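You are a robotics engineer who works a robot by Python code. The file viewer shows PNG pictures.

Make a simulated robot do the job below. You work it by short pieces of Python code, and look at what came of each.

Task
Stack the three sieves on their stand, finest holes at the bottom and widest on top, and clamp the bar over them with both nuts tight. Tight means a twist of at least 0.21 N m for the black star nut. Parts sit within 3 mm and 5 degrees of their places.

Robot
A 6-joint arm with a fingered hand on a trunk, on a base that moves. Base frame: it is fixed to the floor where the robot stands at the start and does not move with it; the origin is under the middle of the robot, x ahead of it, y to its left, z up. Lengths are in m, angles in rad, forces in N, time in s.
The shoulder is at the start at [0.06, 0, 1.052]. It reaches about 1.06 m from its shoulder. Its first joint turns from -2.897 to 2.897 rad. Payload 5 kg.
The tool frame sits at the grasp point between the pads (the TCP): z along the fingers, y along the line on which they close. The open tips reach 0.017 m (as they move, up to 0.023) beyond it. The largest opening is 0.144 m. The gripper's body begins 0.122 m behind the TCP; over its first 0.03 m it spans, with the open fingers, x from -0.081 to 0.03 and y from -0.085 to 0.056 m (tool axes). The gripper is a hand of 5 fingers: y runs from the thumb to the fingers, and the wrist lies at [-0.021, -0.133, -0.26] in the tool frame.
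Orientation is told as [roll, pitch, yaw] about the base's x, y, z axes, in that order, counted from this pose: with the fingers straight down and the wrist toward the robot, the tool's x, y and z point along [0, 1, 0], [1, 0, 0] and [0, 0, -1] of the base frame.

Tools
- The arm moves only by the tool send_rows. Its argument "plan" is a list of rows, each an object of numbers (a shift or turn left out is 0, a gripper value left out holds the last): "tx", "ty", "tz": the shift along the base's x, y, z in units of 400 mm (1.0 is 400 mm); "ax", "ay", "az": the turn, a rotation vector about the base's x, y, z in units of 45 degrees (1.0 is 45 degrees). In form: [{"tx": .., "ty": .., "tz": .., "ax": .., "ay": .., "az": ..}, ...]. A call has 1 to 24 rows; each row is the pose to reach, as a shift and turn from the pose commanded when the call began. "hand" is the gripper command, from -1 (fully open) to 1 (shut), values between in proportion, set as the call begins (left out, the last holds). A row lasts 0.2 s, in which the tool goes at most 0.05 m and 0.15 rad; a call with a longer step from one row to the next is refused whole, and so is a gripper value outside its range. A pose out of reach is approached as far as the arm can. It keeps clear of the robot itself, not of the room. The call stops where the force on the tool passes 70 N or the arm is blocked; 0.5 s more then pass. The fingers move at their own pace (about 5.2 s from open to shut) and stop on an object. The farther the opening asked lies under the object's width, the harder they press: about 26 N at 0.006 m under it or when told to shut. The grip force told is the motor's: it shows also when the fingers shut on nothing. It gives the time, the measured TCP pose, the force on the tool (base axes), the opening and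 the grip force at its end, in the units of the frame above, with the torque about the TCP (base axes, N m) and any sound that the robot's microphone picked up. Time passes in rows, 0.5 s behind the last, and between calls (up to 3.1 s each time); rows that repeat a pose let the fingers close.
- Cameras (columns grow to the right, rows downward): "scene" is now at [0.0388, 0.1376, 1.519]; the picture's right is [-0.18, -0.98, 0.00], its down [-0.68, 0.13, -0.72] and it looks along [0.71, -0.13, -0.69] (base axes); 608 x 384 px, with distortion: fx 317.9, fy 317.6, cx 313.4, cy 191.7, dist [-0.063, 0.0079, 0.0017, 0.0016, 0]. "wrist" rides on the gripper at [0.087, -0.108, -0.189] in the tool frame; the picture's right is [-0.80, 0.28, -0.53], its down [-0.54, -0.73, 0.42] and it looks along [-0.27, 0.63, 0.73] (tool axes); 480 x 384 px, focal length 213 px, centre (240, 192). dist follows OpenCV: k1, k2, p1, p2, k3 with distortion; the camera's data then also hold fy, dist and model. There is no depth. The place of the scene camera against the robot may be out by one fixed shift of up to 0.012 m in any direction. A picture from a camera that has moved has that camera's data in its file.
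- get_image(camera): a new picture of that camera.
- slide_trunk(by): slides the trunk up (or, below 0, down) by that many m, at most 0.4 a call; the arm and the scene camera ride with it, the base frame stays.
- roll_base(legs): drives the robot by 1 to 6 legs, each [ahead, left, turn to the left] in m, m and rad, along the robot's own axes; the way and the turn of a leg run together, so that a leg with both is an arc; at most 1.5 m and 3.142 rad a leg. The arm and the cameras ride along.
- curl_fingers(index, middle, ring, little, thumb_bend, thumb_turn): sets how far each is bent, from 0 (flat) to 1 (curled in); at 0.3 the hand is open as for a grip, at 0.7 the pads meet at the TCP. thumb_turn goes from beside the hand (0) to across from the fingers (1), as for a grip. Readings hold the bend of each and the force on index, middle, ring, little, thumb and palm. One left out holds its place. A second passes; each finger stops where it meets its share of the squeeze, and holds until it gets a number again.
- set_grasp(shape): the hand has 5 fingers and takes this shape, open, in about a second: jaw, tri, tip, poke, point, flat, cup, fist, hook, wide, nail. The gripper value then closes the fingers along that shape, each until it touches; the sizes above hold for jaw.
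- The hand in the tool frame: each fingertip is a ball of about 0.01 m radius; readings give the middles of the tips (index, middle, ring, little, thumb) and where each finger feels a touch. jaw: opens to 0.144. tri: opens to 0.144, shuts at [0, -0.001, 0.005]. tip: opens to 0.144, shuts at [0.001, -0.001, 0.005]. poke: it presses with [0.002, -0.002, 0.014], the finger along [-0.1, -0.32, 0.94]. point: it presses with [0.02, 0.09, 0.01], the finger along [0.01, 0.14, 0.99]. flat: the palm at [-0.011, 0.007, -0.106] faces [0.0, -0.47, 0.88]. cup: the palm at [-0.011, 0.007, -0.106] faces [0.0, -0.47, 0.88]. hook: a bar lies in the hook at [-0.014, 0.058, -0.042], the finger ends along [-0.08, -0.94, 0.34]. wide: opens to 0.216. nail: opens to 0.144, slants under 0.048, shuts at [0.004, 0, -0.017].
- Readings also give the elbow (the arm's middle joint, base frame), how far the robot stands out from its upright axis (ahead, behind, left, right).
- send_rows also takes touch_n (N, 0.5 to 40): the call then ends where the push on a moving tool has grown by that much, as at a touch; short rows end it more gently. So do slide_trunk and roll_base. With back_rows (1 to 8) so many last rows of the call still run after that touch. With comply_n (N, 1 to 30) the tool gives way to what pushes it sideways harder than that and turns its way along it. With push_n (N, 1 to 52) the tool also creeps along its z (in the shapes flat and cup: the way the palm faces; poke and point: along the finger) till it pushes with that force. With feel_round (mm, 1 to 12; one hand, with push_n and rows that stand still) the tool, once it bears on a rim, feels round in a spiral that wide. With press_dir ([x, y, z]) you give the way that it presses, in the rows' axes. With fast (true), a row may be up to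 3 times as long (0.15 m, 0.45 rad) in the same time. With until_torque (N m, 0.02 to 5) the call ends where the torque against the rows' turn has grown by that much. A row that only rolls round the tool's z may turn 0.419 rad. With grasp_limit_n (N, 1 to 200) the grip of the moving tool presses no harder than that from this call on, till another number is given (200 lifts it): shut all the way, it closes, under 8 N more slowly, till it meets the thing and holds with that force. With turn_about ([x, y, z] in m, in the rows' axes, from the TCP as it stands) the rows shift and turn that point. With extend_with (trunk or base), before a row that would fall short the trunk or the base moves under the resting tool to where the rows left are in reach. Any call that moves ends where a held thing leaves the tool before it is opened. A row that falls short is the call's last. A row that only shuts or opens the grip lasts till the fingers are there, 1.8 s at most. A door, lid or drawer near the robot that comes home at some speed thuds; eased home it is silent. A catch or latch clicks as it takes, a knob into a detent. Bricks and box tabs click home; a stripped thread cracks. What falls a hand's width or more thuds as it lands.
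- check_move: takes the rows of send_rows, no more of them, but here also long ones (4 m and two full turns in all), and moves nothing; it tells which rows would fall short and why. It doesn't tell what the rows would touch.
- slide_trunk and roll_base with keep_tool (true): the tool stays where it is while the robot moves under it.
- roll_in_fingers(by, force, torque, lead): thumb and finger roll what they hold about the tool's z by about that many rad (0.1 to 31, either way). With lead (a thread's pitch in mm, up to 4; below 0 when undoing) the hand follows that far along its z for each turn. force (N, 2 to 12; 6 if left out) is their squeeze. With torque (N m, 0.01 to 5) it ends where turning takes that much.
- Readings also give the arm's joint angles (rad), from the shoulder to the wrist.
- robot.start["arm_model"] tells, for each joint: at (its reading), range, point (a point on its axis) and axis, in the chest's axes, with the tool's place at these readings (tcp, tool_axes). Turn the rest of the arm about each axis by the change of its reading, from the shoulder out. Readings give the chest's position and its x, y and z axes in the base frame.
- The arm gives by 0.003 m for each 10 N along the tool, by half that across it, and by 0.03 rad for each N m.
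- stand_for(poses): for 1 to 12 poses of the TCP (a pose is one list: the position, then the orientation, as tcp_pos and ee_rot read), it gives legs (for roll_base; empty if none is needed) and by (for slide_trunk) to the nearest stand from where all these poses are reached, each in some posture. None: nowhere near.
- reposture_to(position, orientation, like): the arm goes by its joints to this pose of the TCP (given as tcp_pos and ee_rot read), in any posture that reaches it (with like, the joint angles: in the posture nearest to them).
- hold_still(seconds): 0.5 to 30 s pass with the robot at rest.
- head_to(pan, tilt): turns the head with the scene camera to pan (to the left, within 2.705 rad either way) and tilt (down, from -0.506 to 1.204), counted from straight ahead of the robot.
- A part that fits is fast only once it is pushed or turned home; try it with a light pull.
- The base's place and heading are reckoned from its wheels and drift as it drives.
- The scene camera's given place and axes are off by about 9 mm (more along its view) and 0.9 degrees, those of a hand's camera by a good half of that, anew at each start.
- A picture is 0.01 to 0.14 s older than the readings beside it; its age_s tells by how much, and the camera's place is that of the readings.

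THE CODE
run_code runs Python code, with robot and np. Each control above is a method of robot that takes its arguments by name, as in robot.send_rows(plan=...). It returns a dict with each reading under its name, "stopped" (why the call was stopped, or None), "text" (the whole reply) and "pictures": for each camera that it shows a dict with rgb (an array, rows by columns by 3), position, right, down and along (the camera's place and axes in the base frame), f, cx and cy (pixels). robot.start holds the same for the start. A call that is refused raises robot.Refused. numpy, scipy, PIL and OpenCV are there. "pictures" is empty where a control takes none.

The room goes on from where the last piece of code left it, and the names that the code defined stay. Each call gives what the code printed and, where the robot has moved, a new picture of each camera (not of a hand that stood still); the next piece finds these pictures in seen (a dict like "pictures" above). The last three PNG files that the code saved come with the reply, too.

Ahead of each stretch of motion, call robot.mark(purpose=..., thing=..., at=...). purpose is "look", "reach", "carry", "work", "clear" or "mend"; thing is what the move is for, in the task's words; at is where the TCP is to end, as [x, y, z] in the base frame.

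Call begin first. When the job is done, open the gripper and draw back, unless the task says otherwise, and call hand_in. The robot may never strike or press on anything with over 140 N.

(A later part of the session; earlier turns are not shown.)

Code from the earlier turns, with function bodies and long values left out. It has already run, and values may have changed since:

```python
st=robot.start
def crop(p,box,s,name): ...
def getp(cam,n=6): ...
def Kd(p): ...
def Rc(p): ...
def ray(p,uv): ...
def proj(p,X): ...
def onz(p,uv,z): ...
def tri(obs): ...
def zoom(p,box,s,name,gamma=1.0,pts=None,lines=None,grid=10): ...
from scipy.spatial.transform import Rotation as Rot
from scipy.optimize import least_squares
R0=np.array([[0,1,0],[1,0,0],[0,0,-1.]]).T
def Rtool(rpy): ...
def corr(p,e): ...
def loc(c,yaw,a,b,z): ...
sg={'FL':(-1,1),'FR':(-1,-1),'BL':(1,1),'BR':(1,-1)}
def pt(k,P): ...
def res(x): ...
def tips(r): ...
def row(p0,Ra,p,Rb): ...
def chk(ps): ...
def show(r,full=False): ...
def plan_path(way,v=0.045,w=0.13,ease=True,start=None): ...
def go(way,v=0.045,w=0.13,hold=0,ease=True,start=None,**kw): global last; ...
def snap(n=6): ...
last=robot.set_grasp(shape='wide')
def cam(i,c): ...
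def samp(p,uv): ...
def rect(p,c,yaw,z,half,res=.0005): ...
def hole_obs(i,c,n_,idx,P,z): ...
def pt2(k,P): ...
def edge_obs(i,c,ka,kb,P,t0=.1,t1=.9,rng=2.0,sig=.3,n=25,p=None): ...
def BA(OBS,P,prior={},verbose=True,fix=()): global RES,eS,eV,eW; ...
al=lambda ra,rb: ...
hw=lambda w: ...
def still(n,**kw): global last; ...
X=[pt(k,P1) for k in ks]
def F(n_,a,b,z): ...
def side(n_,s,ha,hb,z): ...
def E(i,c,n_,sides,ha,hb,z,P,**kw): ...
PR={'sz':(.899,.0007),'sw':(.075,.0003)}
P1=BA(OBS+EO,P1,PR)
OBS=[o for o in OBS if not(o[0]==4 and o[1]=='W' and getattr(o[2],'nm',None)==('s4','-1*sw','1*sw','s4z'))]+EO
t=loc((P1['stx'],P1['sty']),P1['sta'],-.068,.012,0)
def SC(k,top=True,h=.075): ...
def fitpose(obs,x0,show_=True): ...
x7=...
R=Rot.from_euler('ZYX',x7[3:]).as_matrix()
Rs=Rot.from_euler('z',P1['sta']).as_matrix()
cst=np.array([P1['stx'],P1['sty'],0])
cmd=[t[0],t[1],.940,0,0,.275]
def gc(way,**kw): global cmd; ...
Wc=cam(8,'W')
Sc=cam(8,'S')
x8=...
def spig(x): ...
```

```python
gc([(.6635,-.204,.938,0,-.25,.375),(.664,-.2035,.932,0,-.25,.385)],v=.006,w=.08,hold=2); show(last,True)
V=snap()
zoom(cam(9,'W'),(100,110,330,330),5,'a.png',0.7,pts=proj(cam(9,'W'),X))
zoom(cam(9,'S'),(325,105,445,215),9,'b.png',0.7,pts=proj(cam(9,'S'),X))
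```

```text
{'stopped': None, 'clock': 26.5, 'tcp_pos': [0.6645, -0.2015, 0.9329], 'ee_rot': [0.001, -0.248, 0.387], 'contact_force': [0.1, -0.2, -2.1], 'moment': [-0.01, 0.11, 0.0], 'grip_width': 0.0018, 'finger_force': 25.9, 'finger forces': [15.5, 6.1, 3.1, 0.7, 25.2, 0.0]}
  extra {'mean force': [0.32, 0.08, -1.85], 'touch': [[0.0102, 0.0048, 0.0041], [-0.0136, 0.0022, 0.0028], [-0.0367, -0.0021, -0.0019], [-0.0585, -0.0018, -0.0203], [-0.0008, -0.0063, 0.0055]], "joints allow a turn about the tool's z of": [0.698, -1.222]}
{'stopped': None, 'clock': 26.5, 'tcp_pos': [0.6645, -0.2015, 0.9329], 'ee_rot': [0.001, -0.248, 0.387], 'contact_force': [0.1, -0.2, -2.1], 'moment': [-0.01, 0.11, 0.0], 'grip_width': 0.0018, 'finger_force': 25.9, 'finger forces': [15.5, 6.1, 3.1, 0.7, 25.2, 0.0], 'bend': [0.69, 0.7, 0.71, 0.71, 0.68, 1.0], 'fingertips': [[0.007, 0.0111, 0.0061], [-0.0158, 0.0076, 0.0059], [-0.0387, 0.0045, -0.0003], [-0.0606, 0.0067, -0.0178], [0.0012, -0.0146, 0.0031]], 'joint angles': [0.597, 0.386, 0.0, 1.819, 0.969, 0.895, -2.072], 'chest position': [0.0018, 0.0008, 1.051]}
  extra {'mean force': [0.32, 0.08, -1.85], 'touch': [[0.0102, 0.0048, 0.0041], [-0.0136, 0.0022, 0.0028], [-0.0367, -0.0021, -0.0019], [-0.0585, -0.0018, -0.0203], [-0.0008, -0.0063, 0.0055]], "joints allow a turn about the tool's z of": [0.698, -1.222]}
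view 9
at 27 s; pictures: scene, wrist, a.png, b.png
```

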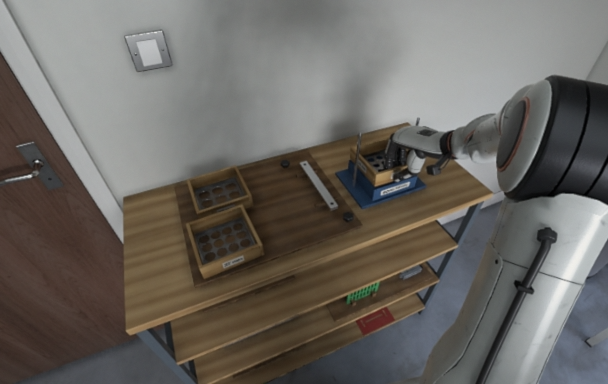

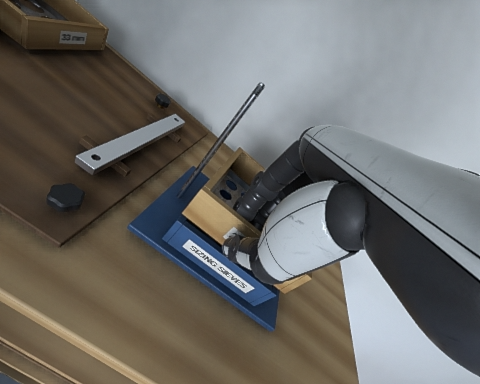

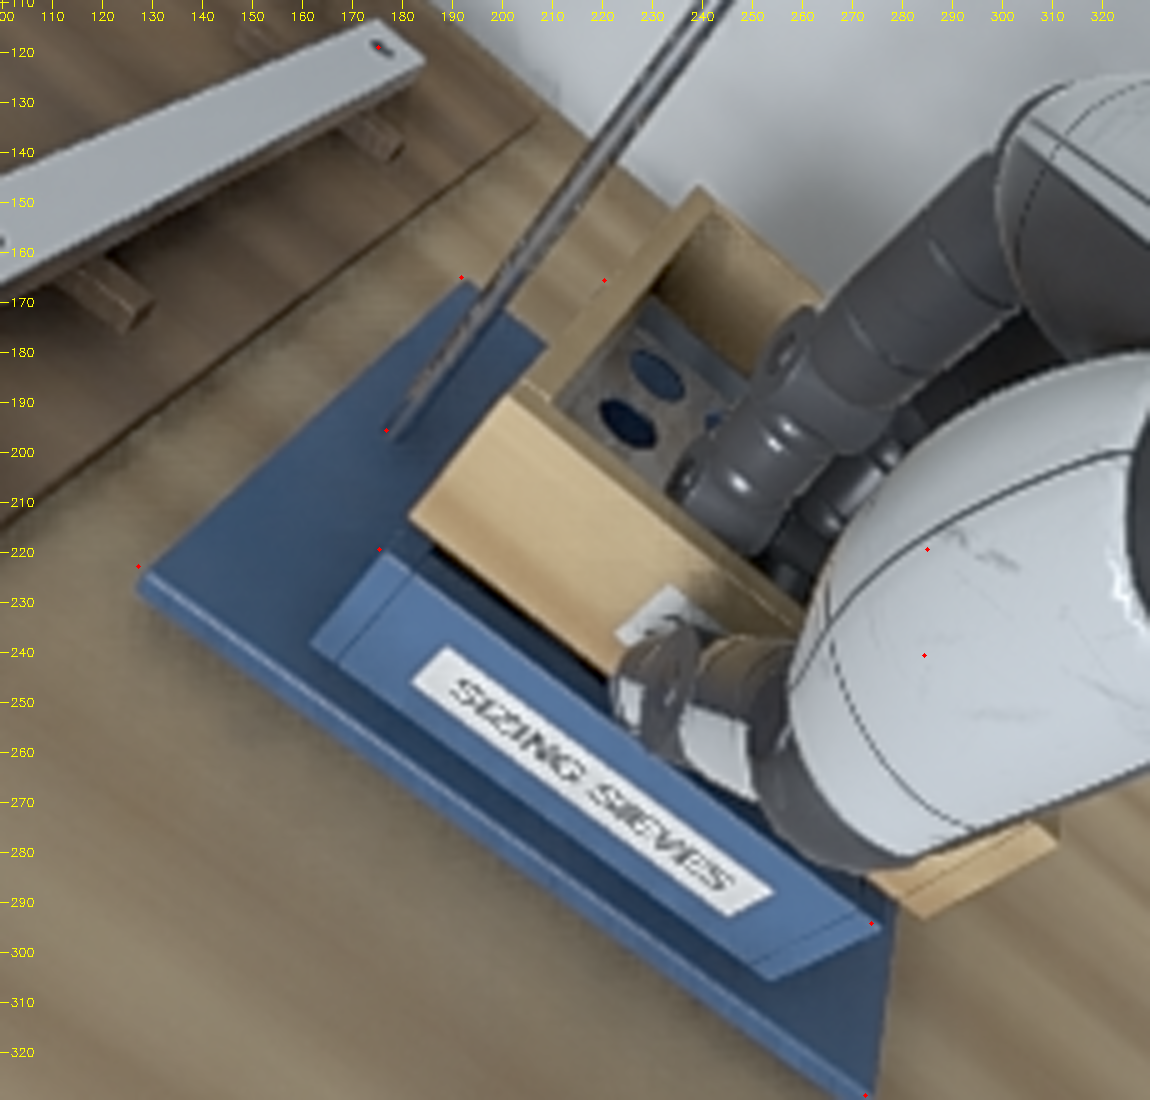

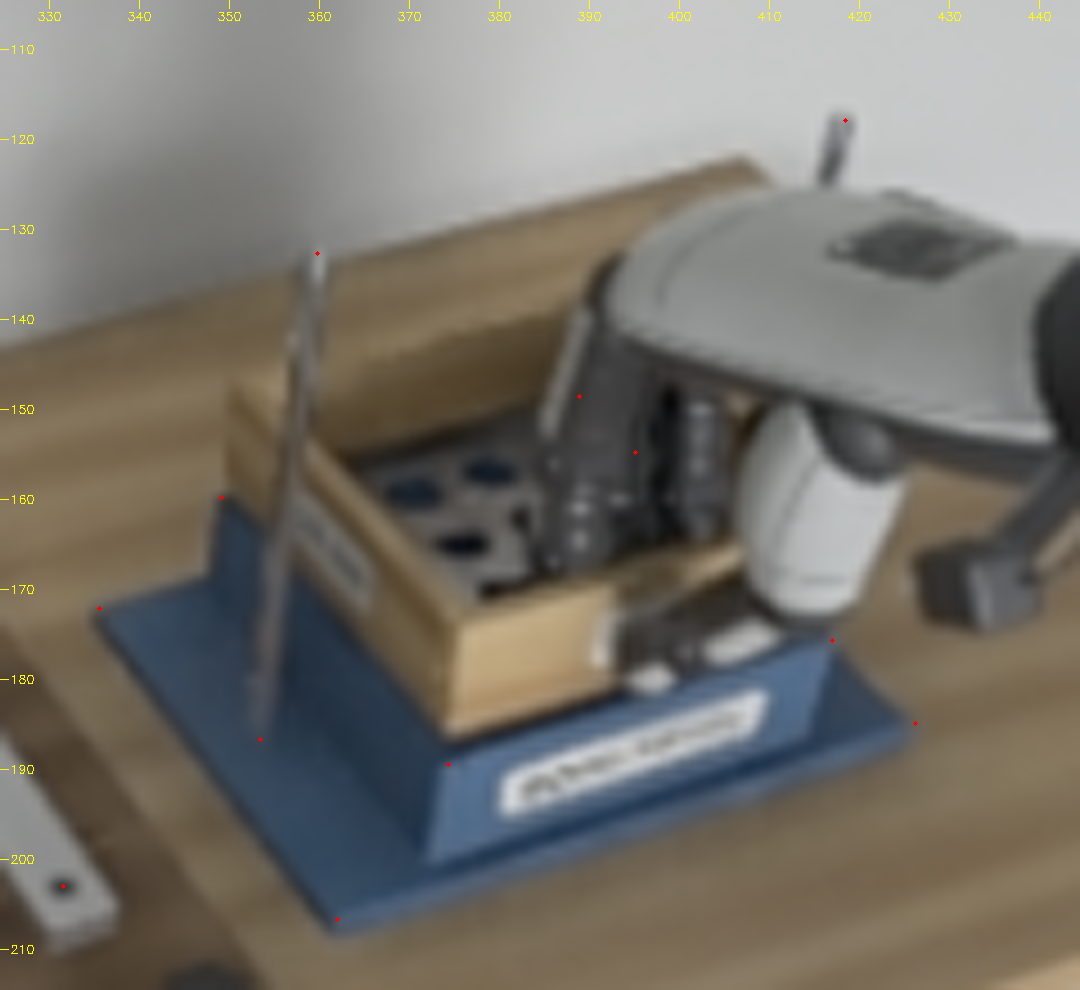

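```python
Wc=cam(9,'W');Sc=cam(9,'S')
# register the new wrist views on the stand and bar
OBS+=[(9,'W','stFL',(176,219.5),.5),(9,'W','stFR',(275.7,295),.5),(9,'W','plFL',(128.7,223.3),.5),(9,'W','plBL',(192.7,165.2),.5),(9,'W','holeF',(175.9,119),.3),
      (8,'W','stFL',(172,225),.5),(8,'W','stFR',(271.2,296.7),.5),(8,'W','plFL',(124,229.7),.5),(8,'W','plBL',(187.8,167.3),.5),(8,'W','holeF',(169.8,120.5),.3),
      (7,'W','stFL',(171.7,221),.5),(7,'W','plFL',(128.5,221),.5),(7,'W','plBL',(192.3,144),.5),(7,'W','stBL',(221.3,147),.5),
      (5,'W','stFL',(158.5,207),.5),(5,'W','plFL',(121.8,207.7),.5),(5,'W','stBL',(208.5,146),.5),(5,'W','holeF',(165.3,94.4),.3)]
P1=BA(OBS,P1,PR)
Wc=cam(9,'W');Sc=cam(9,'S')
x9=fitpose([(Wc,SC('FL'),(201.3,187.5),.6),(Wc,SC('FL',0),(181.2,212.7),.5),(Wc,SC('BL'),(239.2,146.3),.6),(Wc,SC('FR'),(311.2,278.3),.5),(Wc,SC('FR',0),(284,293.5),.5),(Sc,SC('FL'),(375,174.3),.7),(Sc,SC('FL',0),(373.8,187),.7),(Sc,SC('BL'),(349.7,147),.7)],x8)
spig(x9)
```

```text
eS [-0.0068  0.0058  0.0116  0.0053  0.0042  0.0033] 
eW [0.0018 0.003  0.0005 0.0005 0.004  0.0007] [0.0015 0.0014 0.0013 0.0016 0.0014 0.0016] 0.574476011018021
stx 0.7389±0.0018 | sty -0.2001±0.0016 | sta 0.2303±0.0027 | stw 0.0744±0.0003 | stz 0.8976±0.0011 | plx 0.0836±0.0004 | ply 0.1144±0.0005 | plz 0.8529±0.0012 | rod 0.0950±0.0004 | rodz 1.0464±0.0011 | s1x 0.7289±0.0017 | s1y 0.1136±0.0016 | s1a 0.3026±0.0025 | s2x 0.5674±0.0016 | s2y 0.2708±0.0017 | s2a 0.2943±0.0029 | s3x 0.7399±0.0017 | s3y 0.2869±0.0017 | s3a 0.2733±0.0029 | sw 0.0749±0.0002 | sz 0.8987±0.0007 | szb 0.8583±0.0010 | bx 0.7369±0.0017 | by 0.0004±0.0016 | ba 0.2425±0.0029 | bz 0.8718±0.0009 | hp 0.1221±0.0003 | hz 0.8524±0.0008 | s4x 0.7261±0.0018 | s4y -0.2208±0.0016 | s4a 0.3072±0.0051 | s4z 0.9444±0.0016 | swi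 0.0671±0.0002 | stwi 0.0670±0.0004 | bl 0.1103±0.0005 | bw 0.0123±0.0002
pos [ 0.7402 -0.2009  0.9482] yaw,pitch,roll [ 0.2051  0.0656 -0.005 ] sd [0.0008 0.0004 0.0008 0.0088 0.0099 0.0106] res [-1.3  0.6  0.4 -2.4 -0.7  0.5 -0.4  0.8  0.7 -0.6  0.9 -0.3  0.7 -2.   0.1 -0.3]
FL [-0.0657  0.0659  0.9042]
FR [-0.069  -0.0651  0.9049]
BL [0.0649 0.0626 0.8956]
BR [ 0.0617 -0.0684  0.8963]
TCP in sieve [-0.0731  0.0149 -0.02  ] hand rel. ypr [ 0.1837 -0.3134 -0.0063]
at 27 s; pictures: none, as the robot has not moved
```

```python
gc([(.664,-.2035,.930,0,-.28,.405),(.6642,-.2035,.914,0,-.29,.405)],v=.005,w=.08,hold=2,touch_n=6)
V=snap()
zoom(cam(10,'W'),(100,110,330,330),5,'a.png',0.7,pts=proj(cam(10,'W'),X))
zoom(cam(10,'S'),(325,105,445,215),9,'b.png',0.7,pts=proj(cam(10,'S'),X))
```

```text
{'stopped': "stopped in row 7: the force on the tool changed by as much as was asked; the commanded pose now lies on the row's line, as far along as the tool got", 'clock': 28.3, 'tcp_pos': [0.6646, -0.2028, 0.9191], 'ee_rot': [0.001, -0.283, 0.406], 'contact_force': [-0.6, -0.8, 0.2], 'moment': [0.02, 0.1, 0.04], 'grip_width': 0.002, 'finger_force': 25.7, 'finger forces': [15.4, 6.1, 3.0, 0.6, 25.1, 0.0]}
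  extra {'touch': [[0.0094, 0.0052, 0.0041], [-0.014, 0.0005, 0.0032], [-0.0366, -0.002, -0.0018], [-0.0579, -0.0017, -0.0207], [-0.0012, -0.006, 0.0057]], "joints allow a turn about the tool's z of": [0.873, -1.047], 'stopped in row 7': "the force on the tool changed by as much as was asked; the commanded pose now lies on the row's line, as far along as the tool got"}
view 10
at 28 s; pictures: scene, wrist, a.png, b.png
```

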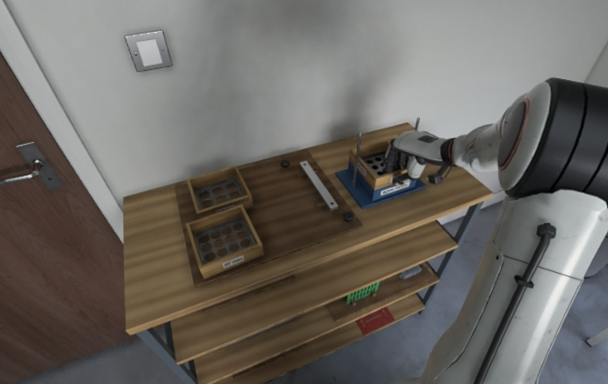

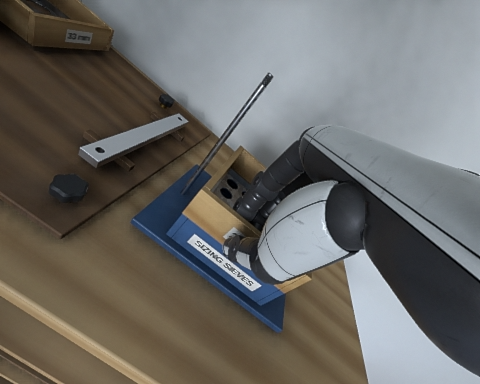

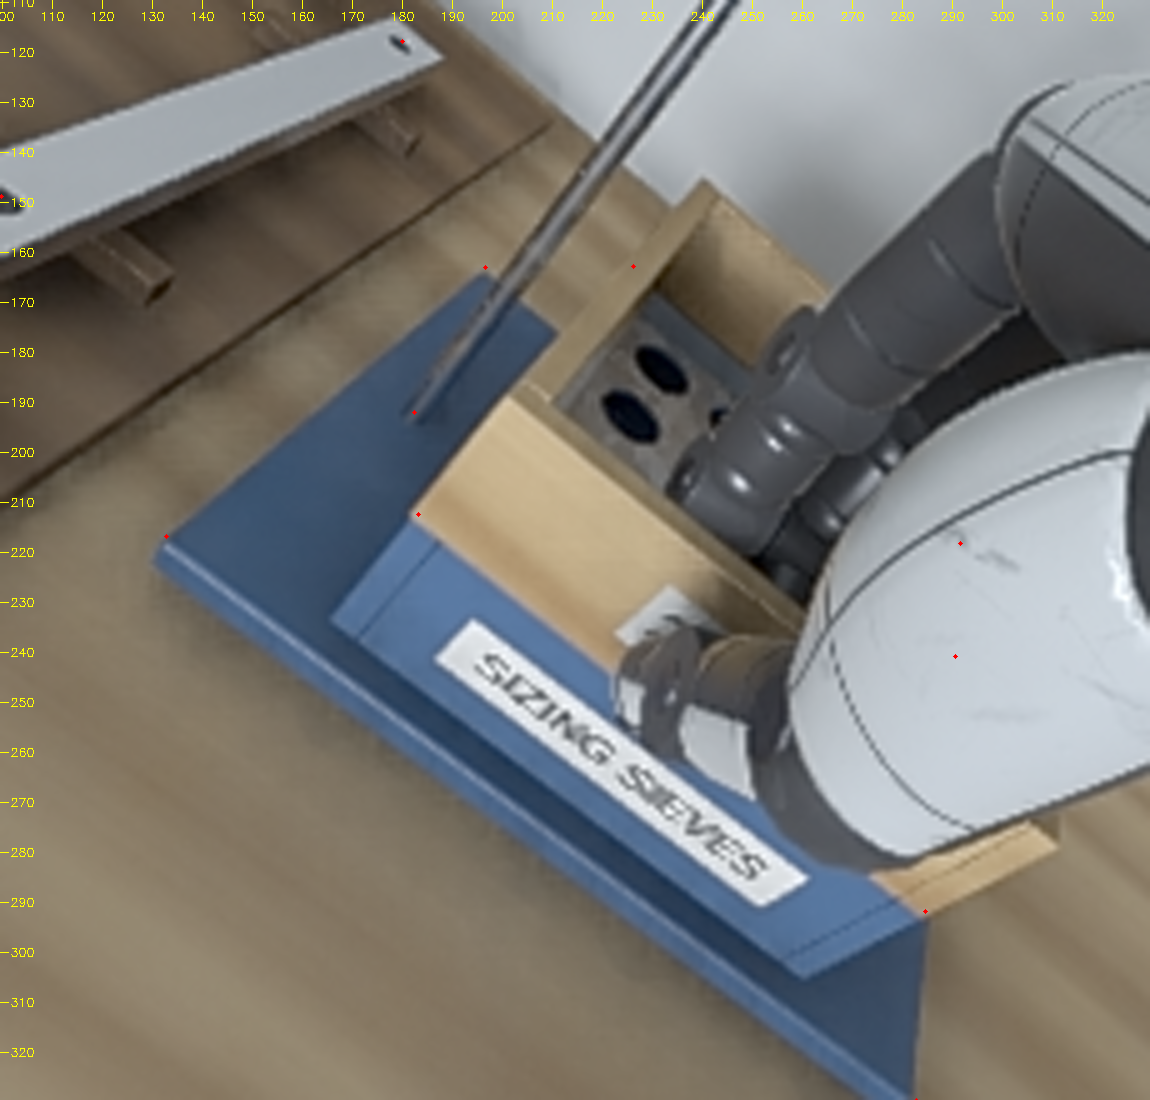

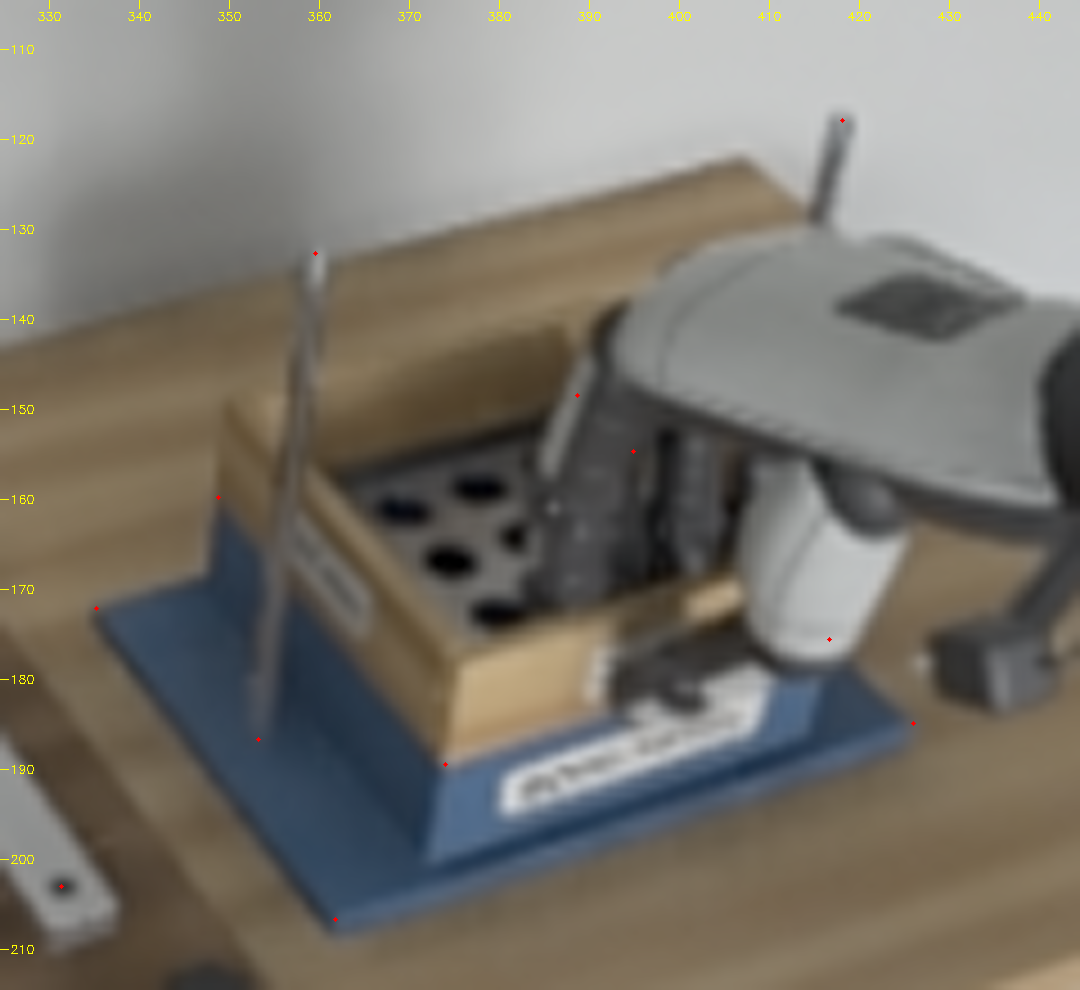

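```python
AM=st['arm_model']
def fk(q,cz=1.0515):
    p=np.array(AM['tcp']);R=np.array(AM['tool_axes']).T
    for j in range(6,-1,-1):
        if j==2: continue
        Rj=Rot.from_rotvec(np.array(AM['axis'][j])*(q[j]-AM['at'][j])).as_matrix(); o=np.array(AM['point'][j]); p=o+Rj@(p-o); R=Rj@R
    return p+[0.001,0,cz],R
J=[0,1,3,4,5,6]
def ik(pose,q0,cz=1.0515):
    Rt=Rtool(pose[3:])
    def r(x):
        q=np.zeros(7);q[J]=x;p,R=fk(q,cz); return np.r_[p-pose[:3],.3*Rot.from_matrix(R@Rt.T).as_rotvec()]
    s=least_squares(r,np.array(q0)[J],method='lm'); q=np.zeros(7);q[J]=s.x; return q,np.abs(s.fun).max()
def trace(way,start,q0,cz=1.0515,every=2):
    Pq=plan_path(way,start=start)[1]; q=np.array(q0)
    for i,pose in enumerate(Pq):
        q,e=ik(pose,q,cz)
        if i%every==0 or i==len(Pq)-1: print(np.round(pose,2),np.round(q[J],2),'' if e<1e-4 else 'FAIL')
    return q
def wallgrip(x,y,a,ztop,dy=.15,pitch=-.30):
    g=loc((x,y),a,-.072,.014,ztop-.020); return [*g,0,pitch,a+dy]
G2=wallgrip(P1['s2x'],P1['s2y'],P1['s2a'],.899);G3=wallgrip(P1['s3x'],P1['s3y'],P1['s3a'],.899)
up=lambda q,dz:[q[0],q[1],q[2]+dz,*q[3:]]
for cz in(1.0515,.9):
    print(cz)
    trace([up(cmd,.09),[.58,-.1,1.0,0,-.3,.42],up(G2,.1),G2],cmd,last['joint angles'],cz); print()
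    trace([up(cmd,.09),[.58,-.1,1.0,0,-.3,.42],up(G3,.1),G3],cmd,last['joint angles'],cz)
```

```text
1.0515
[ 0.66 -0.2   0.94  0.   -0.28  0.41] [ 0.61  0.39  1.82  0.99  0.94 -2.13] 
[ 0.63 -0.17  1.    0.   -0.29  0.41] [ 0.59  0.19  1.92  0.91  0.97 -2.01] 
[ 0.59 -0.09  1.    0.   -0.3   0.42] [ 0.51  0.    2.15  1.01  0.88 -2.03] 
[ 0.56 -0.01  1.    0.   -0.3   0.43] [ 0.35 -0.15  2.33  1.13  0.73 -1.97] 
[ 0.54  0.07  0.99  0.   -0.3   0.43] [ 0.12 -0.26  2.44  1.25  0.52 -1.84] 
[ 0.52  0.15  0.98  0.   -0.3   0.44] [-0.15 -0.3   2.5   1.45  0.27 -1.75] 
[ 0.5   0.23  0.95  0.   -0.3   0.44] [-0.42 -0.22  2.52  2.96  0.13 -3.03] 
[ 0.49  0.26  0.89  0.   -0.3   0.44] [-0.54 -0.04  2.54  3.31  0.36 -3.42] 
[ 0.49  0.26  0.88  0.   -0.3   0.44] [-0.54 -0.    2.55  3.27  0.41 -3.41] 

[ 0.66 -0.2   0.94  0.   -0.28  0.41] [ 0.61  0.39  1.82  0.99  0.94 -2.13] 
[ 0.63 -0.17  1.    0.   -0.29  0.41] [ 0.59  0.19  1.92  0.91  0.97 -2.01] 
[ 0.6  -0.09  1.    0.   -0.3   0.42] [ 0.48  0.02  2.13  1.03  0.85 -2.01] 
[ 0.61 -0.    0.99  0.   -0.3   0.42] [ 0.28 -0.04  2.22  1.17  0.66 -1.92] 
[ 0.62  0.08  0.99  0.   -0.3   0.42] [ 0.06 -0.03  2.23  1.31  0.45 -1.82] 
[ 0.64  0.16  0.98  0.   -0.3   0.42] [-0.15  0.04  2.17  1.5   0.25 -1.78] 
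[ 0.66  0.24  0.95  0.   -0.3   0.42] [-0.32  0.18  2.09  2.22  0.12 -2.34] 
[ 0.67  0.28  0.89  0.   -0.3   0.42] [-0.39  0.34  2.05  2.95  0.22 -3.08] 
[ 0.67  0.28  0.88  0.   -0.3   0.42] [-0.39  0.36  2.05  2.96  0.25 -3.11] 
0.9
[ 0.66 -0.2   0.94  0.   -0.28  0.41] [ 0.61  0.23  1.64  0.68  1.12 -1.8 ] 
[ 0.63 -0.17  1.    0.   -0.29  0.41] [ 0.59  0.08  1.67  0.6   1.19 -1.69] 
[ 0.59 -0.09  1.    0.   -0.3   0.42] [ 0.51 -0.13  1.9   0.64  1.09 -1.64] 
[ 0.56 -0.01  1.    0.   -0.3   0.43] [ 0.35 -0.29  2.07  0.64  0.95 -1.48] 
[ 0.54  0.07  0.99  0.   -0.3   0.43] [ 0.12 -0.41  2.17  0.57  0.77 -1.2 ] 
[ 0.52  0.15  0.98  0.   -0.3   0.44] [-0.15 -0.46  2.23  0.35  0.57 -0.76] 
[ 0.5   0.23  0.95  0.   -0.3   0.44] [-0.42 -0.43  2.29 -0.05  0.39 -0.16] 
[ 0.49  0.26  0.89  0.   -0.3   0.44] [-0.54 -0.35  2.37 -0.48  0.22  0.43] 
[ 0.49  0.26  0.88  0.   -0.3   0.44] [-0.54 -0.33  2.39 -0.58  0.18  0.55] 

[ 0.66 -0.2   0.94  0.   -0.28  0.41] [ 0.61  0.23  1.64  0.68  1.12 -1.79] 
[ 0.63 -0.17  1.    0.   -0.29  0.41] [ 0.59  0.08  1.67  0.6   1.19 -1.69] 
[ 0.6  -0.09  1.    0.   -0.3   0.42] [ 0.48 -0.11  1.89  0.64  1.06 -1.61] 
[ 0.61 -0.    0.99  0.   -0.3   0.42] [ 0.28 -0.18  1.97  0.65  0.87 -1.41] 
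[ 0.62  0.08  0.99  0.   -0.3   0.42] [ 0.06 -0.18  1.98  0.57  0.68 -1.13] 
[ 0.64  0.16  0.98  0.   -0.3   0.42] [-0.15 -0.11  1.94  0.4   0.51 -0.78] 
[ 0.66  0.24  0.95  0.   -0.3   0.42] [-0.32  0.01  1.89  0.18  0.36 -0.41] 
[ 0.67  0.28  0.89  0.   -0.3   0.42] [-0.39  0.11  1.92  0.11  0.2  -0.22] 
[ 0.67  0.28  0.88  0.   -0.3   0.42] [-0.39  0.13  1.93  0.14  0.16 -0.24]
at 28 s; pictures: none, as the robot has not moved
```

```python
for nm,pose in dict(G2=G2,G3=G3,bar=[.737,0,.868,0,0,-1.33],bar2=[.737,0,.868,0,0,1.81],barput=[.74,-.2,1.07,0,0,.23],nutN=[.6,-.05,.865,0,0,.2],nutF=[.86,.08,.865,0,0,-.5],nutL=[.717,-.107,1.09,0,0,.2],nutR=[.76,-.29,1.09,0,0,-.3]).items():
    q,e=ik(np.array(pose),[0,0,0,1.8,0,.8,0],.8515); print(nm,np.round(q[J],2),round(e,4))
robot.mark(purpose='clear',thing='finest sieve (22 mm)',at=[cmd[0],cmd[1],.99])
still(4,hand=hw(.034))
robot.mark(purpose='reach',thing='middle sieve (27 mm)',at=G2[:3])
gc([up(cmd,.10),[.56,-.02,1.13,0,-.3,.42],up(G2,.255)])
last=robot.slide_trunk(by=-.2); show(last,True)
V=snap()
```

```text
G2 [-0.54 -0.38  2.31 -0.37  0.33  0.26] 0.0
G3 [-0.39  0.08  1.86  0.03  0.29 -0.19] 0.0
bar [-0.2   0.57  1.1  -1.2   1.77  1.05] 0.0
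bar2 [ 0.17  1.1   0.21 -0.45  2.66 -2.86] 0.0115
barput [ 0.43  0.79  0.21 -0.25  1.94 -1.17] 0.0029
nutN [ 0.23 -0.05  1.92  0.18  0.83 -0.87] 0.0
nutF [-0.18  0.77  0.78 -0.8   1.3   0.42] 0.0
nutL [ 0.28  0.45  0.71 -0.22  1.67 -0.95] 0.0
nutR [ 0.45  0.79  0.21 -0.45  1.75 -0.66] 0.0154
{'stopped': None, 'clock': 30.3, 'tcp_pos': [0.6647, -0.203, 0.919], 'ee_rot': [0.0, -0.286, 0.407], 'contact_force': [0.9, 0.0, 0.3], 'moment': [0.0, 0.02, -0.02], 'grip_width': 0.0319, 'finger_force': 0.1, 'finger forces': [0.0, 0.0, 0.0, 0.1, 0.1, 0.0], 'bend': [0.6, 0.61, 0.6, 0.61, 0.61, 1.0], 'fingertips': [[0.0074, 0.0268, 0.0058], [-0.0167, 0.0276, 0.0061], [-0.0387, 0.0276, 0.0005], [-0.0614, 0.0299, -0.0177], [-0.0001, -0.0283, 0.0044]], 'joint angles': [0.613, 0.415, 0.0, 1.834, 1.044, 0.923, -2.194], 'chest position': [0.0017, 0.0008, 1.051]}
  extra {'mean force': [0.09, 0.12, 0.23], "joints allow a turn about the tool's z of": [0.873, -1.047]}
{'stopped': None, 'clock': 34.3, 'tcp_pos': [0.495, 0.2624, 1.1336], 'ee_rot': [-0.002, -0.298, 0.444], 'contact_force': [-1.0, 0.1, -0.2], 'moment': [0.01, 0.03, 0.02], 'grip_width': 0.0319, 'finger_force': 0.0, 'finger forces': [0.0, 0.0, 0.0, 0.0, 0.0, 0.0]}
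  extra {"joints allow a turn about the tool's z of": [0.0, 0.0]}
{'stopped': None, 'clock': 37.3, 'tcp_pos': [0.4947, 0.2614, 0.9343], 'ee_rot': [-0.002, -0.298, 0.444], 'contact_force': [0.2, -0.3, 0.3], 'moment': [0.02, 0.01, 0.03], 'grip_width': 0.0319, 'finger_force': 0.1, 'finger forces': [0.0, 0.0, 0.0, 0.0, 0.0, 0.0], 'bend': [0.6, 0.61, 0.6, 0.61, 0.61, 1.0], 'fingertips': [[0.0074, 0.0268, 0.0058], [-0.0167, 0.0276, 0.0061], [-0.0387, 0.0276, 0.0005], [-0.0614, 0.0299, -0.0177], [-0.0001, -0.0283, 0.0044]], 'joint angles': [-0.538, -0.415, 0.0, 2.196, -0.312, 0.492, 0.099], 'chest position': [0.001, 0.0011, 0.8509]}
view 11
at 37 s; pictures: scene, wrist
```

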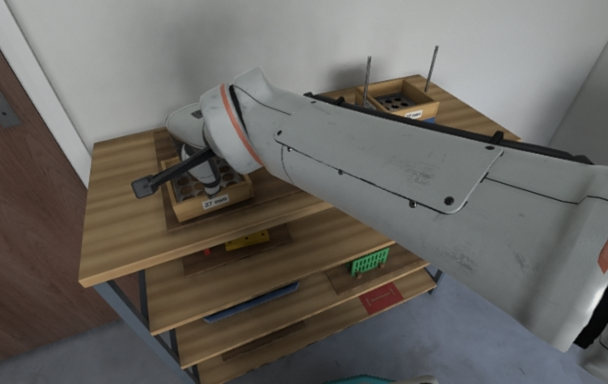

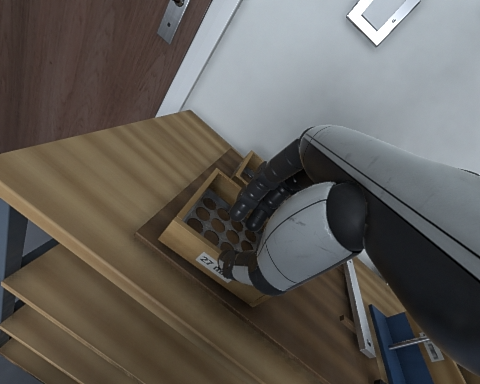

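```python
Wc=cam(11,'W')
X2=[pt('s2'+k,P1) for k in list(sg)+['FLb','FRb']]
pp=proj(Wc,X2);print(pp)
zoom(Wc,(130,140,310,320),6,'a.png',0.7,pts=pp)
assert np.abs(pp[2]-(216,168)).max()<4 and np.abs(pp[4]-(158,239)).max()<4
cmd=up(G2,.055)
gc([G2],v=.022,hand=hw(.024))
still(5,hand=1)
```

```text
[[173.9637 219.2297]
 [275.3428 294.2472]
 [217.2203 167.1671]
 [282.5937 220.3579]
 [159.1528 237.8967]
 [254.1373 305.8357]]
{'stopped': None, 'clock': 38.6, 'tcp_pos': [0.4945, 0.2609, 0.8786], 'ee_rot': [-0.002, -0.296, 0.441], 'contact_force': [-0.3, 1.1, 0.4], 'moment': [0.01, 0.0, 0.02], 'grip_width': 0.0238, 'finger_force': 0.1, 'finger forces': [0.1, 0.1, 0.1, 0.0, 0.0, 0.0]}
  extra {"joints allow a turn about the tool's z of": [0.0, 0.0]}
{'stopped': None, 'clock': 40.7, 'tcp_pos': [0.4944, 0.2611, 0.8786], 'ee_rot': [-0.002, -0.294, 0.443], 'contact_force': [0.2, 0.2, 1.2], 'moment': [0.01, 0.14, 0.0], 'grip_width': 0.0012, 'finger_force': 25.8, 'finger forces': [15.2, 5.4, 3.5, 0.7, 24.6, 0.0], 'bend': [0.67, 0.7, 0.71, 0.71, 0.7, 1.0], 'fingertips': [[0.0106, 0.0129, 0.0072], [-0.0151, 0.0099, 0.0042], [-0.0392, 0.007, 0.0004], [-0.0598, 0.0082, -0.0165], [0.0012, -0.0122, 0.0036]], 'joint angles': [-0.534, -0.384, 0.0, 2.307, -0.347, 0.333, 0.222], 'chest position': [0.0011, 0.0011, 0.8508]}
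  extra {'mean force': [0.09, -0.24, 0.03], 'touch': [[0.0108, 0.0067, 0.0047], [-0.0144, 0.0032, 0.0039], [-0.0359, -0.0013, -0.0023], [-0.0576, 0.0006, -0.0204], [0.0001, -0.0035, 0.0053]], "joints allow a turn about the tool's z of": [0.0, 0.0]}
at 41 s; pictures: scene, wrist, a.png
```

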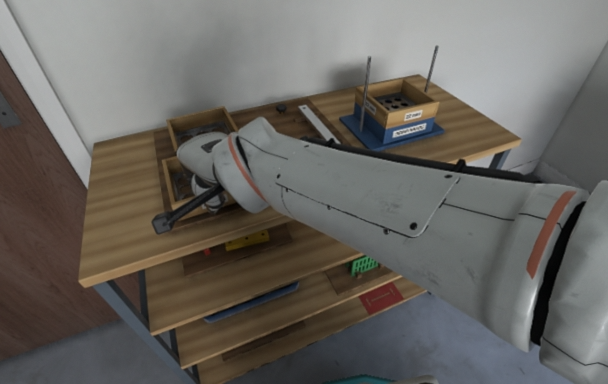

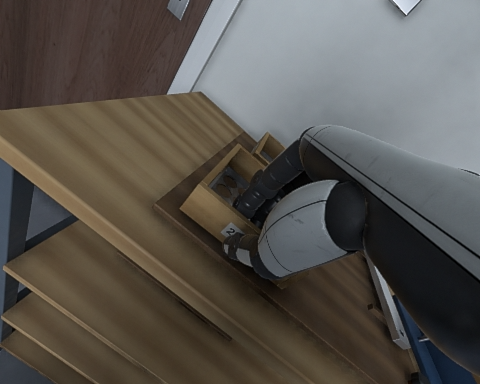

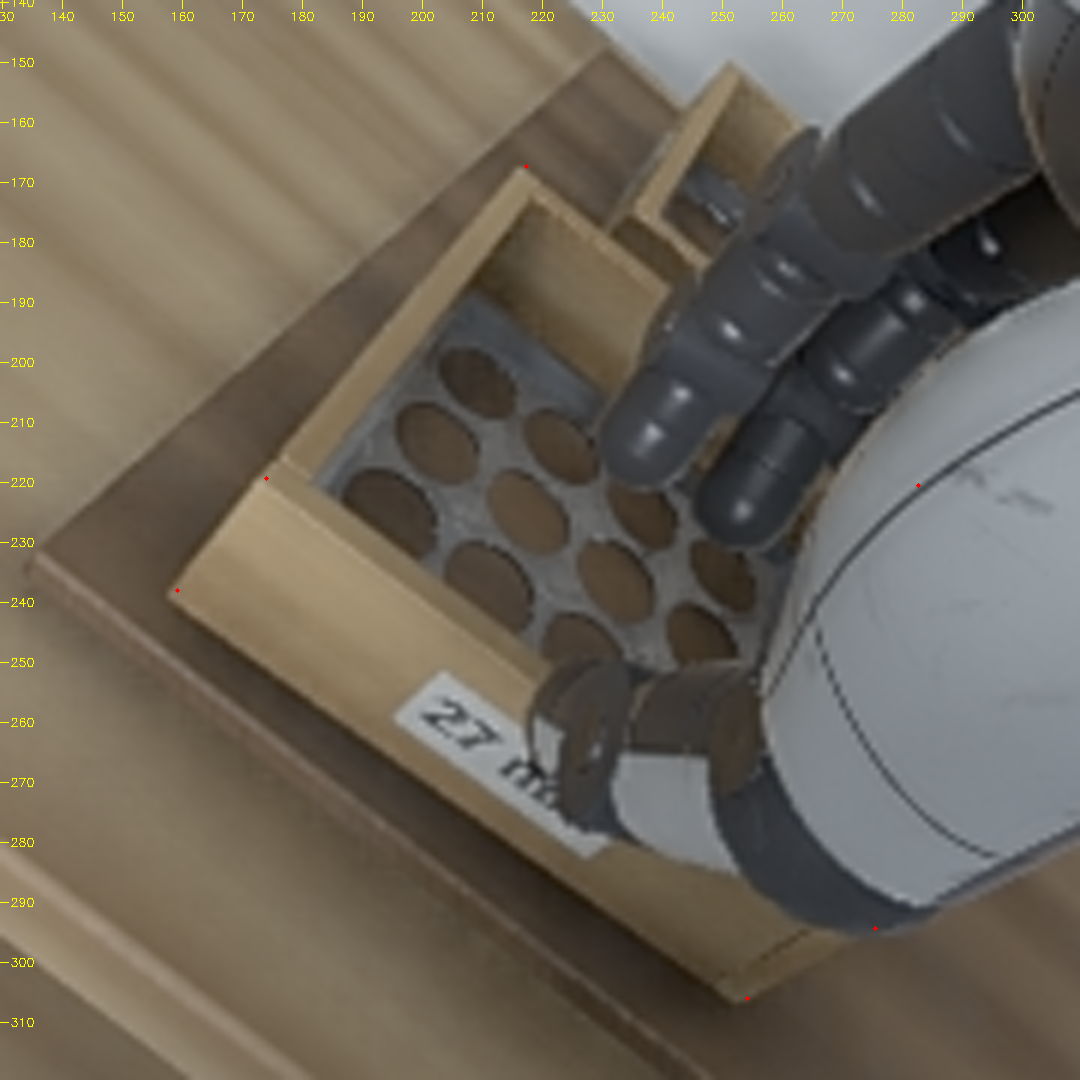

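```python
PUT1=[.6644,-.2032,.918,0,-.29,.405]
robot.mark(purpose='carry',thing='middle sieve (27 mm)',at=[.6644,-.2032,.958])
gc([up(G2,.04)],v=.02)
V=snap()
zoom(cam(12,'W'),(100,110,330,330),5,'a.png',0.7,pts=[(201.3,187.5),(181.2,212.7),(239.2,146.3),(311.2,278.3),(284,293.5)])
```

```text
{'stopped': None, 'clock': 42.0, 'tcp_pos': [0.4956, 0.2621, 0.9178], 'ee_rot': [0.001, -0.299, 0.444], 'contact_force': [-0.4, -0.3, -1.9], 'moment': [-0.04, 0.17, 0.0], 'grip_width': 0.0005, 'finger_force': 26.0, 'finger forces': [15.2, 5.1, 2.8, 0.5, 23.3, 0.1]}
  extra {'touch': [[0.009, 0.0082, 0.0034], [-0.0138, 0.0032, 0.0036], [-0.037, -0.0012, -0.0016], [-0.0582, -0.0002, -0.0211], [-0.0011, -0.0041, 0.007]], "joints allow a turn about the tool's z of": [0.0, 0.0]}
view 12
at 42 s; pictures: scene, wrist, a.png
```

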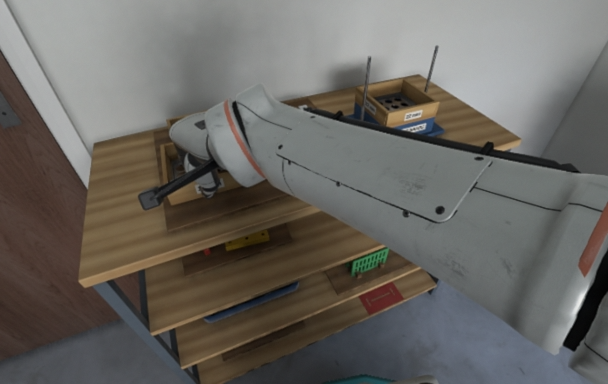

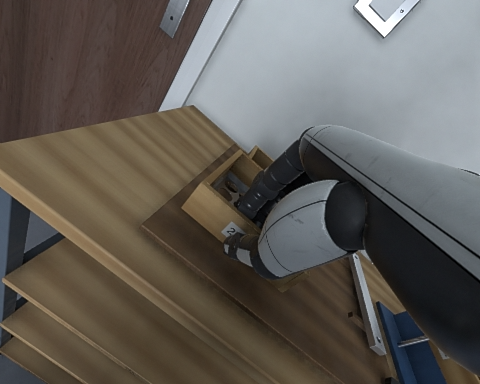

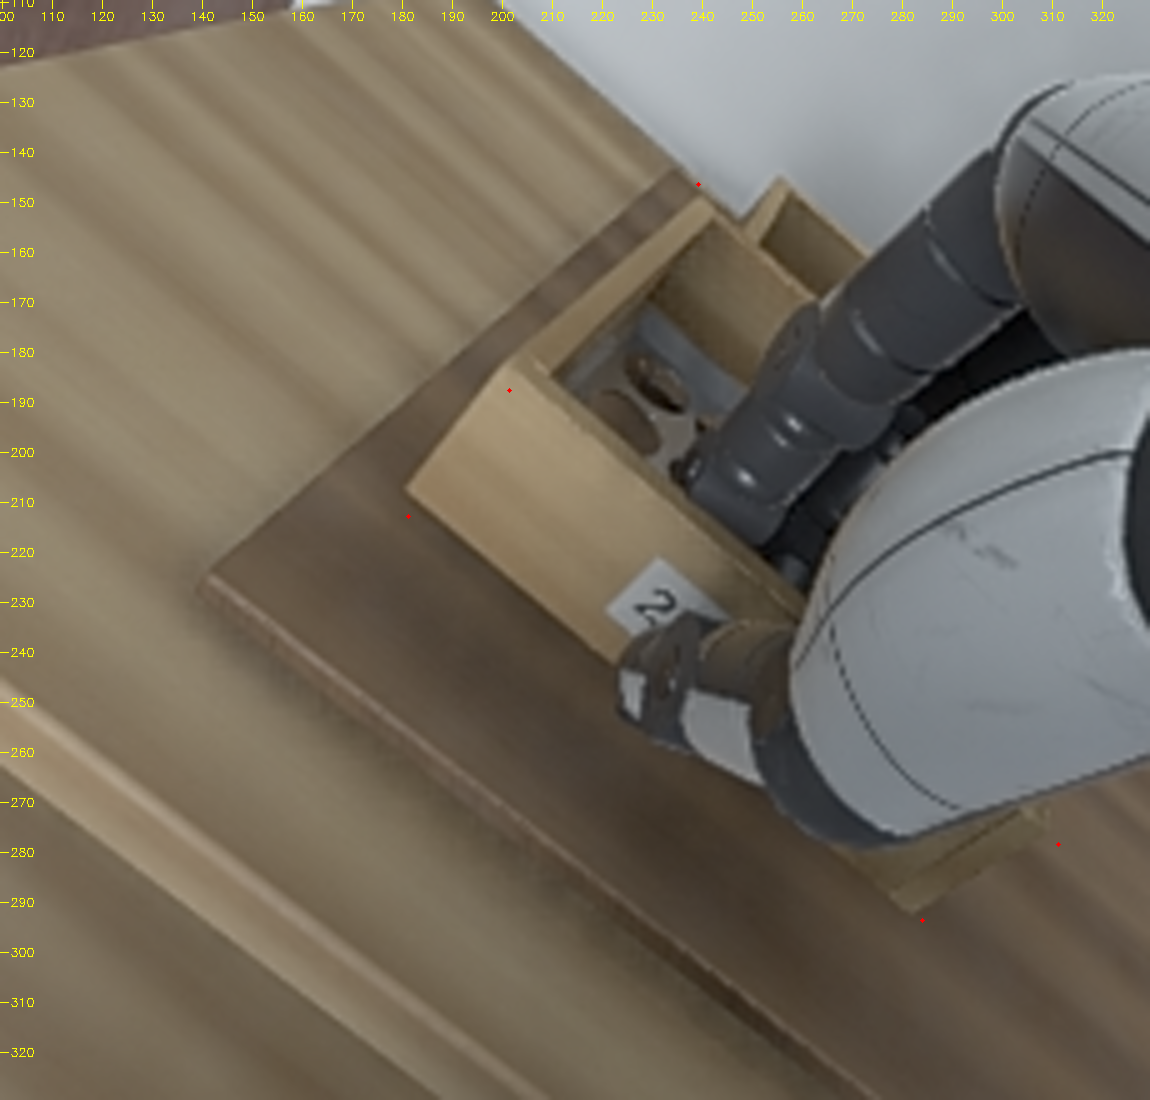

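```python
Wc=cam(12,'W')
x12=fitpose([(Wc,SC('FL'),(201,182.2),.6),(Wc,SC('FL',0),(180.7,207.2),.5),(Wc,SC('BL'),(239.7,148.5),.6),(Wc,SC('FR'),(309.8,274),.8),(Wc,SC('FR',0),(282,292.3),.6)],np.array([.567,.27,.935,.29,.05,0]))
def inhand(x):
    R=Rot.from_euler('ZYX',x[3:]).as_matrix(); return R.T@(np.array(last['tcp_pos'])-x[:3]),R.T@Rtool(last['ee_rot'])
def handfor(H,a,b,z,dyaw=0,pitch=0):
    c=loc((P1['stx'],P1['sty']),P1['sta'],a,b,z);R=Rot.from_euler('ZYX',[P1['sta']+dyaw,pitch,0]).as_matrix()
    return [*(c+R@H[0]),*Rot.from_matrix(R@H[1]@R0.T).as_euler('xyz')]
H=inhand(x12); print(H[0],np.array(handfor(H,0,0,.978)))
def clearance(H,Pq):
    rods=[pt('rodL',P1),pt('rodR',P1)]
    for q in Pq:
        R=Rtool(q[3:])@H[1].T;c=q[:3]-R@H[0]
        d=[np.linalg.norm(np.maximum(np.abs((R.T@(np.r_[r[:2],c[2]]-c))[:2])-.075,0))-.003 for r in rods]
        print(np.round(q,3),'bottom',round(min((c+R@np.array([sg[k][0]*.066,sg[k][1]*.066,-.048]))[2] for k in sg),3),'rods',np.round(d,3))
way=[[.495,.2,.99,0,-.33,.44],handfor(H,-.16,.06,1.012),handfor(H,-.15,0,1.012),handfor(H,-.02,0,1.012),handfor(H,0,0,1.002)]
clearance(H,plan_path(way,start=cmd,v=.036)[1])
```

```text
pos [0.5706 0.2691 0.9345] yaw,pitch,roll [0.2216 0.0511 0.0064] sd [0.001  0.0005 0.0009 0.0096 0.0105 0.0107] res [-0.7  0.3  0.9 -1.  -0.8  0.  -0.6  3.   0.9 -0.2]
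[-0.0738  0.0096 -0.0206] [ 0.6648 -0.2076  0.9574 -0.0176 -0.3474  0.4588]
[ 0.495  0.25   0.932 -0.    -0.305  0.444] bottom 0.897 rods [0.31 0.5 ]
[ 0.495  0.221  0.952 -0.001 -0.314  0.443] bottom 0.919 rods [0.281 0.471]
[ 0.495  0.188  0.966 -0.002 -0.321  0.443] bottom 0.934 rods [0.249 0.439]
[ 0.495  0.154  0.976 -0.003 -0.327  0.444] bottom 0.945 rods [0.216 0.406]
[ 0.495  0.118  0.983 -0.004 -0.331  0.445] bottom 0.952 rods [0.182 0.372]
[ 0.495  0.083  0.987 -0.005 -0.334  0.446] bottom 0.957 rods [0.149 0.338]
[ 0.495  0.047  0.99  -0.007 -0.337  0.448] bottom 0.96 rods [0.117 0.304]
[ 0.495  0.011  0.991 -0.009 -0.339  0.449] bottom 0.961 rods [0.087 0.271]
[ 0.495 -0.025  0.991 -0.01  -0.34   0.451] bottom 0.962 rods [0.064 0.238]
[ 0.496 -0.06   0.991 -0.012 -0.342  0.453] bottom 0.962 rods [0.054 0.206]
[ 0.496 -0.096  0.991 -0.013 -0.343  0.454] bottom 0.963 rods [0.061 0.175]
[ 0.498 -0.132  0.991 -0.015 -0.345  0.456] bottom 0.963 rods [0.068 0.146]
[ 0.5   -0.168  0.991 -0.016 -0.346  0.457] bottom 0.964 rods [0.074 0.12 ]
[ 0.504 -0.203  0.991 -0.017 -0.347  0.459] bottom 0.964 rods [0.077 0.098]
[ 0.525 -0.23   0.991 -0.018 -0.347  0.459] bottom 0.964 rods [0.063 0.069]
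[ 0.561 -0.231  0.991 -0.018 -0.347  0.459] bottom 0.964 rods [0.034 0.035]
[ 0.596 -0.224  0.991 -0.018 -0.347  0.459] bottom 0.964 rods [0.017 0.017]
[ 0.631 -0.216  0.989 -0.018 -0.347  0.459] bottom 0.962 rods [0.017 0.017]
[ 0.655 -0.21   0.985 -0.018 -0.347  0.459] bottom 0.958 rods [0.017 0.017]
[ 0.665 -0.208  0.981 -0.018 -0.347  0.459] bottom 0.954 rods [0.017 0.017]
at 42 s; pictures: none, as the robot has not moved
```

```python
gc(way,v=.036); show(last,True)
V=snap()
def sieve_pts(x): 
    R=Rot.from_euler('ZYX',x[3:]).as_matrix(); return [x[:3]+R@SC(k,t) for k in sg for t in(1,0)]
def stack_pts(z): return [loc((P1['stx'],P1['sty']),P1['sta'],sg[k][0]*.075,sg[k][1]*.075,z) for k in sg]
X=[pt(k,P1) for k in ['stFL','stFR','plFL','plBL','plFR','holeN','holeF','rodR','rodL','rodLb']]
zoom(cam(13,'W'),(100,110,330,330),5,'a.png',0.7,pts=proj(cam(13,'W'),X+stack_pts(.938)))
zoom(cam(13,'S'),(330,35,460,160),8,'b.png',0.7,pts=proj(cam(13,'S'),X+stack_pts(.938)))
```

```text
{'stopped': None, 'clock': 42.8, 'tcp_pos': [0.495, 0.243, 0.935], 'ee_rot': [-0.001, -0.309, 0.446], 'contact_force': [0.1, -0.6, -2.4], 'moment': [-0.04, 0.16, 0.02], 'grip_width': 0.0005, 'finger_force': 26.0, 'finger forces': [15.3, 5.1, 2.9, 0.3, 23.5, 0.0]}
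  extra {'touch': [[0.0079, 0.0077, 0.0055], [-0.0139, 0.0031, 0.0032], [-0.037, -0.0008, -0.0021], None, [-0.0007, -0.0038, 0.0075]], 'out of reach, approached as far as the arm can': "row 2 (row 2: the arm would meet the robot's body; short by 0.027 m and 0.0 rad)", "joints allow a turn about the tool's z of": [0.0, 0.0]}
{'stopped': None, 'clock': 42.8, 'tcp_pos': [0.495, 0.243, 0.935], 'ee_rot': [-0.001, -0.309, 0.446], 'contact_force': [0.1, -0.6, -2.4], 'moment': [-0.04, 0.16, 0.02], 'grip_width': 0.0005, 'finger_force': 26.0, 'finger forces': [15.3, 5.1, 2.9, 0.3, 23.5, 0.0], 'bend': [0.66, 0.7, 0.71, 0.71, 0.7, 1.0], 'fingertips': [[0.0085, 0.0138, 0.0069], [-0.0159, 0.0108, 0.005], [-0.0391, 0.0056, 0.0], [-0.0602, 0.0085, -0.0176], [0.0012, -0.0122, 0.0036]], 'joint angles': [-0.476, -0.454, 0.0, 2.224, -0.188, 0.483, -0.045], 'chest position': [0.0011, 0.0011, 0.8508]}
  extra {'touch': [[0.0079, 0.0077, 0.0055], [-0.0139, 0.0031, 0.0032], [-0.037, -0.0008, -0.0021], None, [-0.0007, -0.0038, 0.0075]], 'out of reach, approached as far as the arm can': "row 2 (row 2: the arm would meet the robot's body; short by 0.027 m and 0.0 rad)", "joints allow a turn about the tool's z of": [0.0, 0.0]}
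view 13
at 43 s; pictures: scene, wrist, a.png, b.png
```

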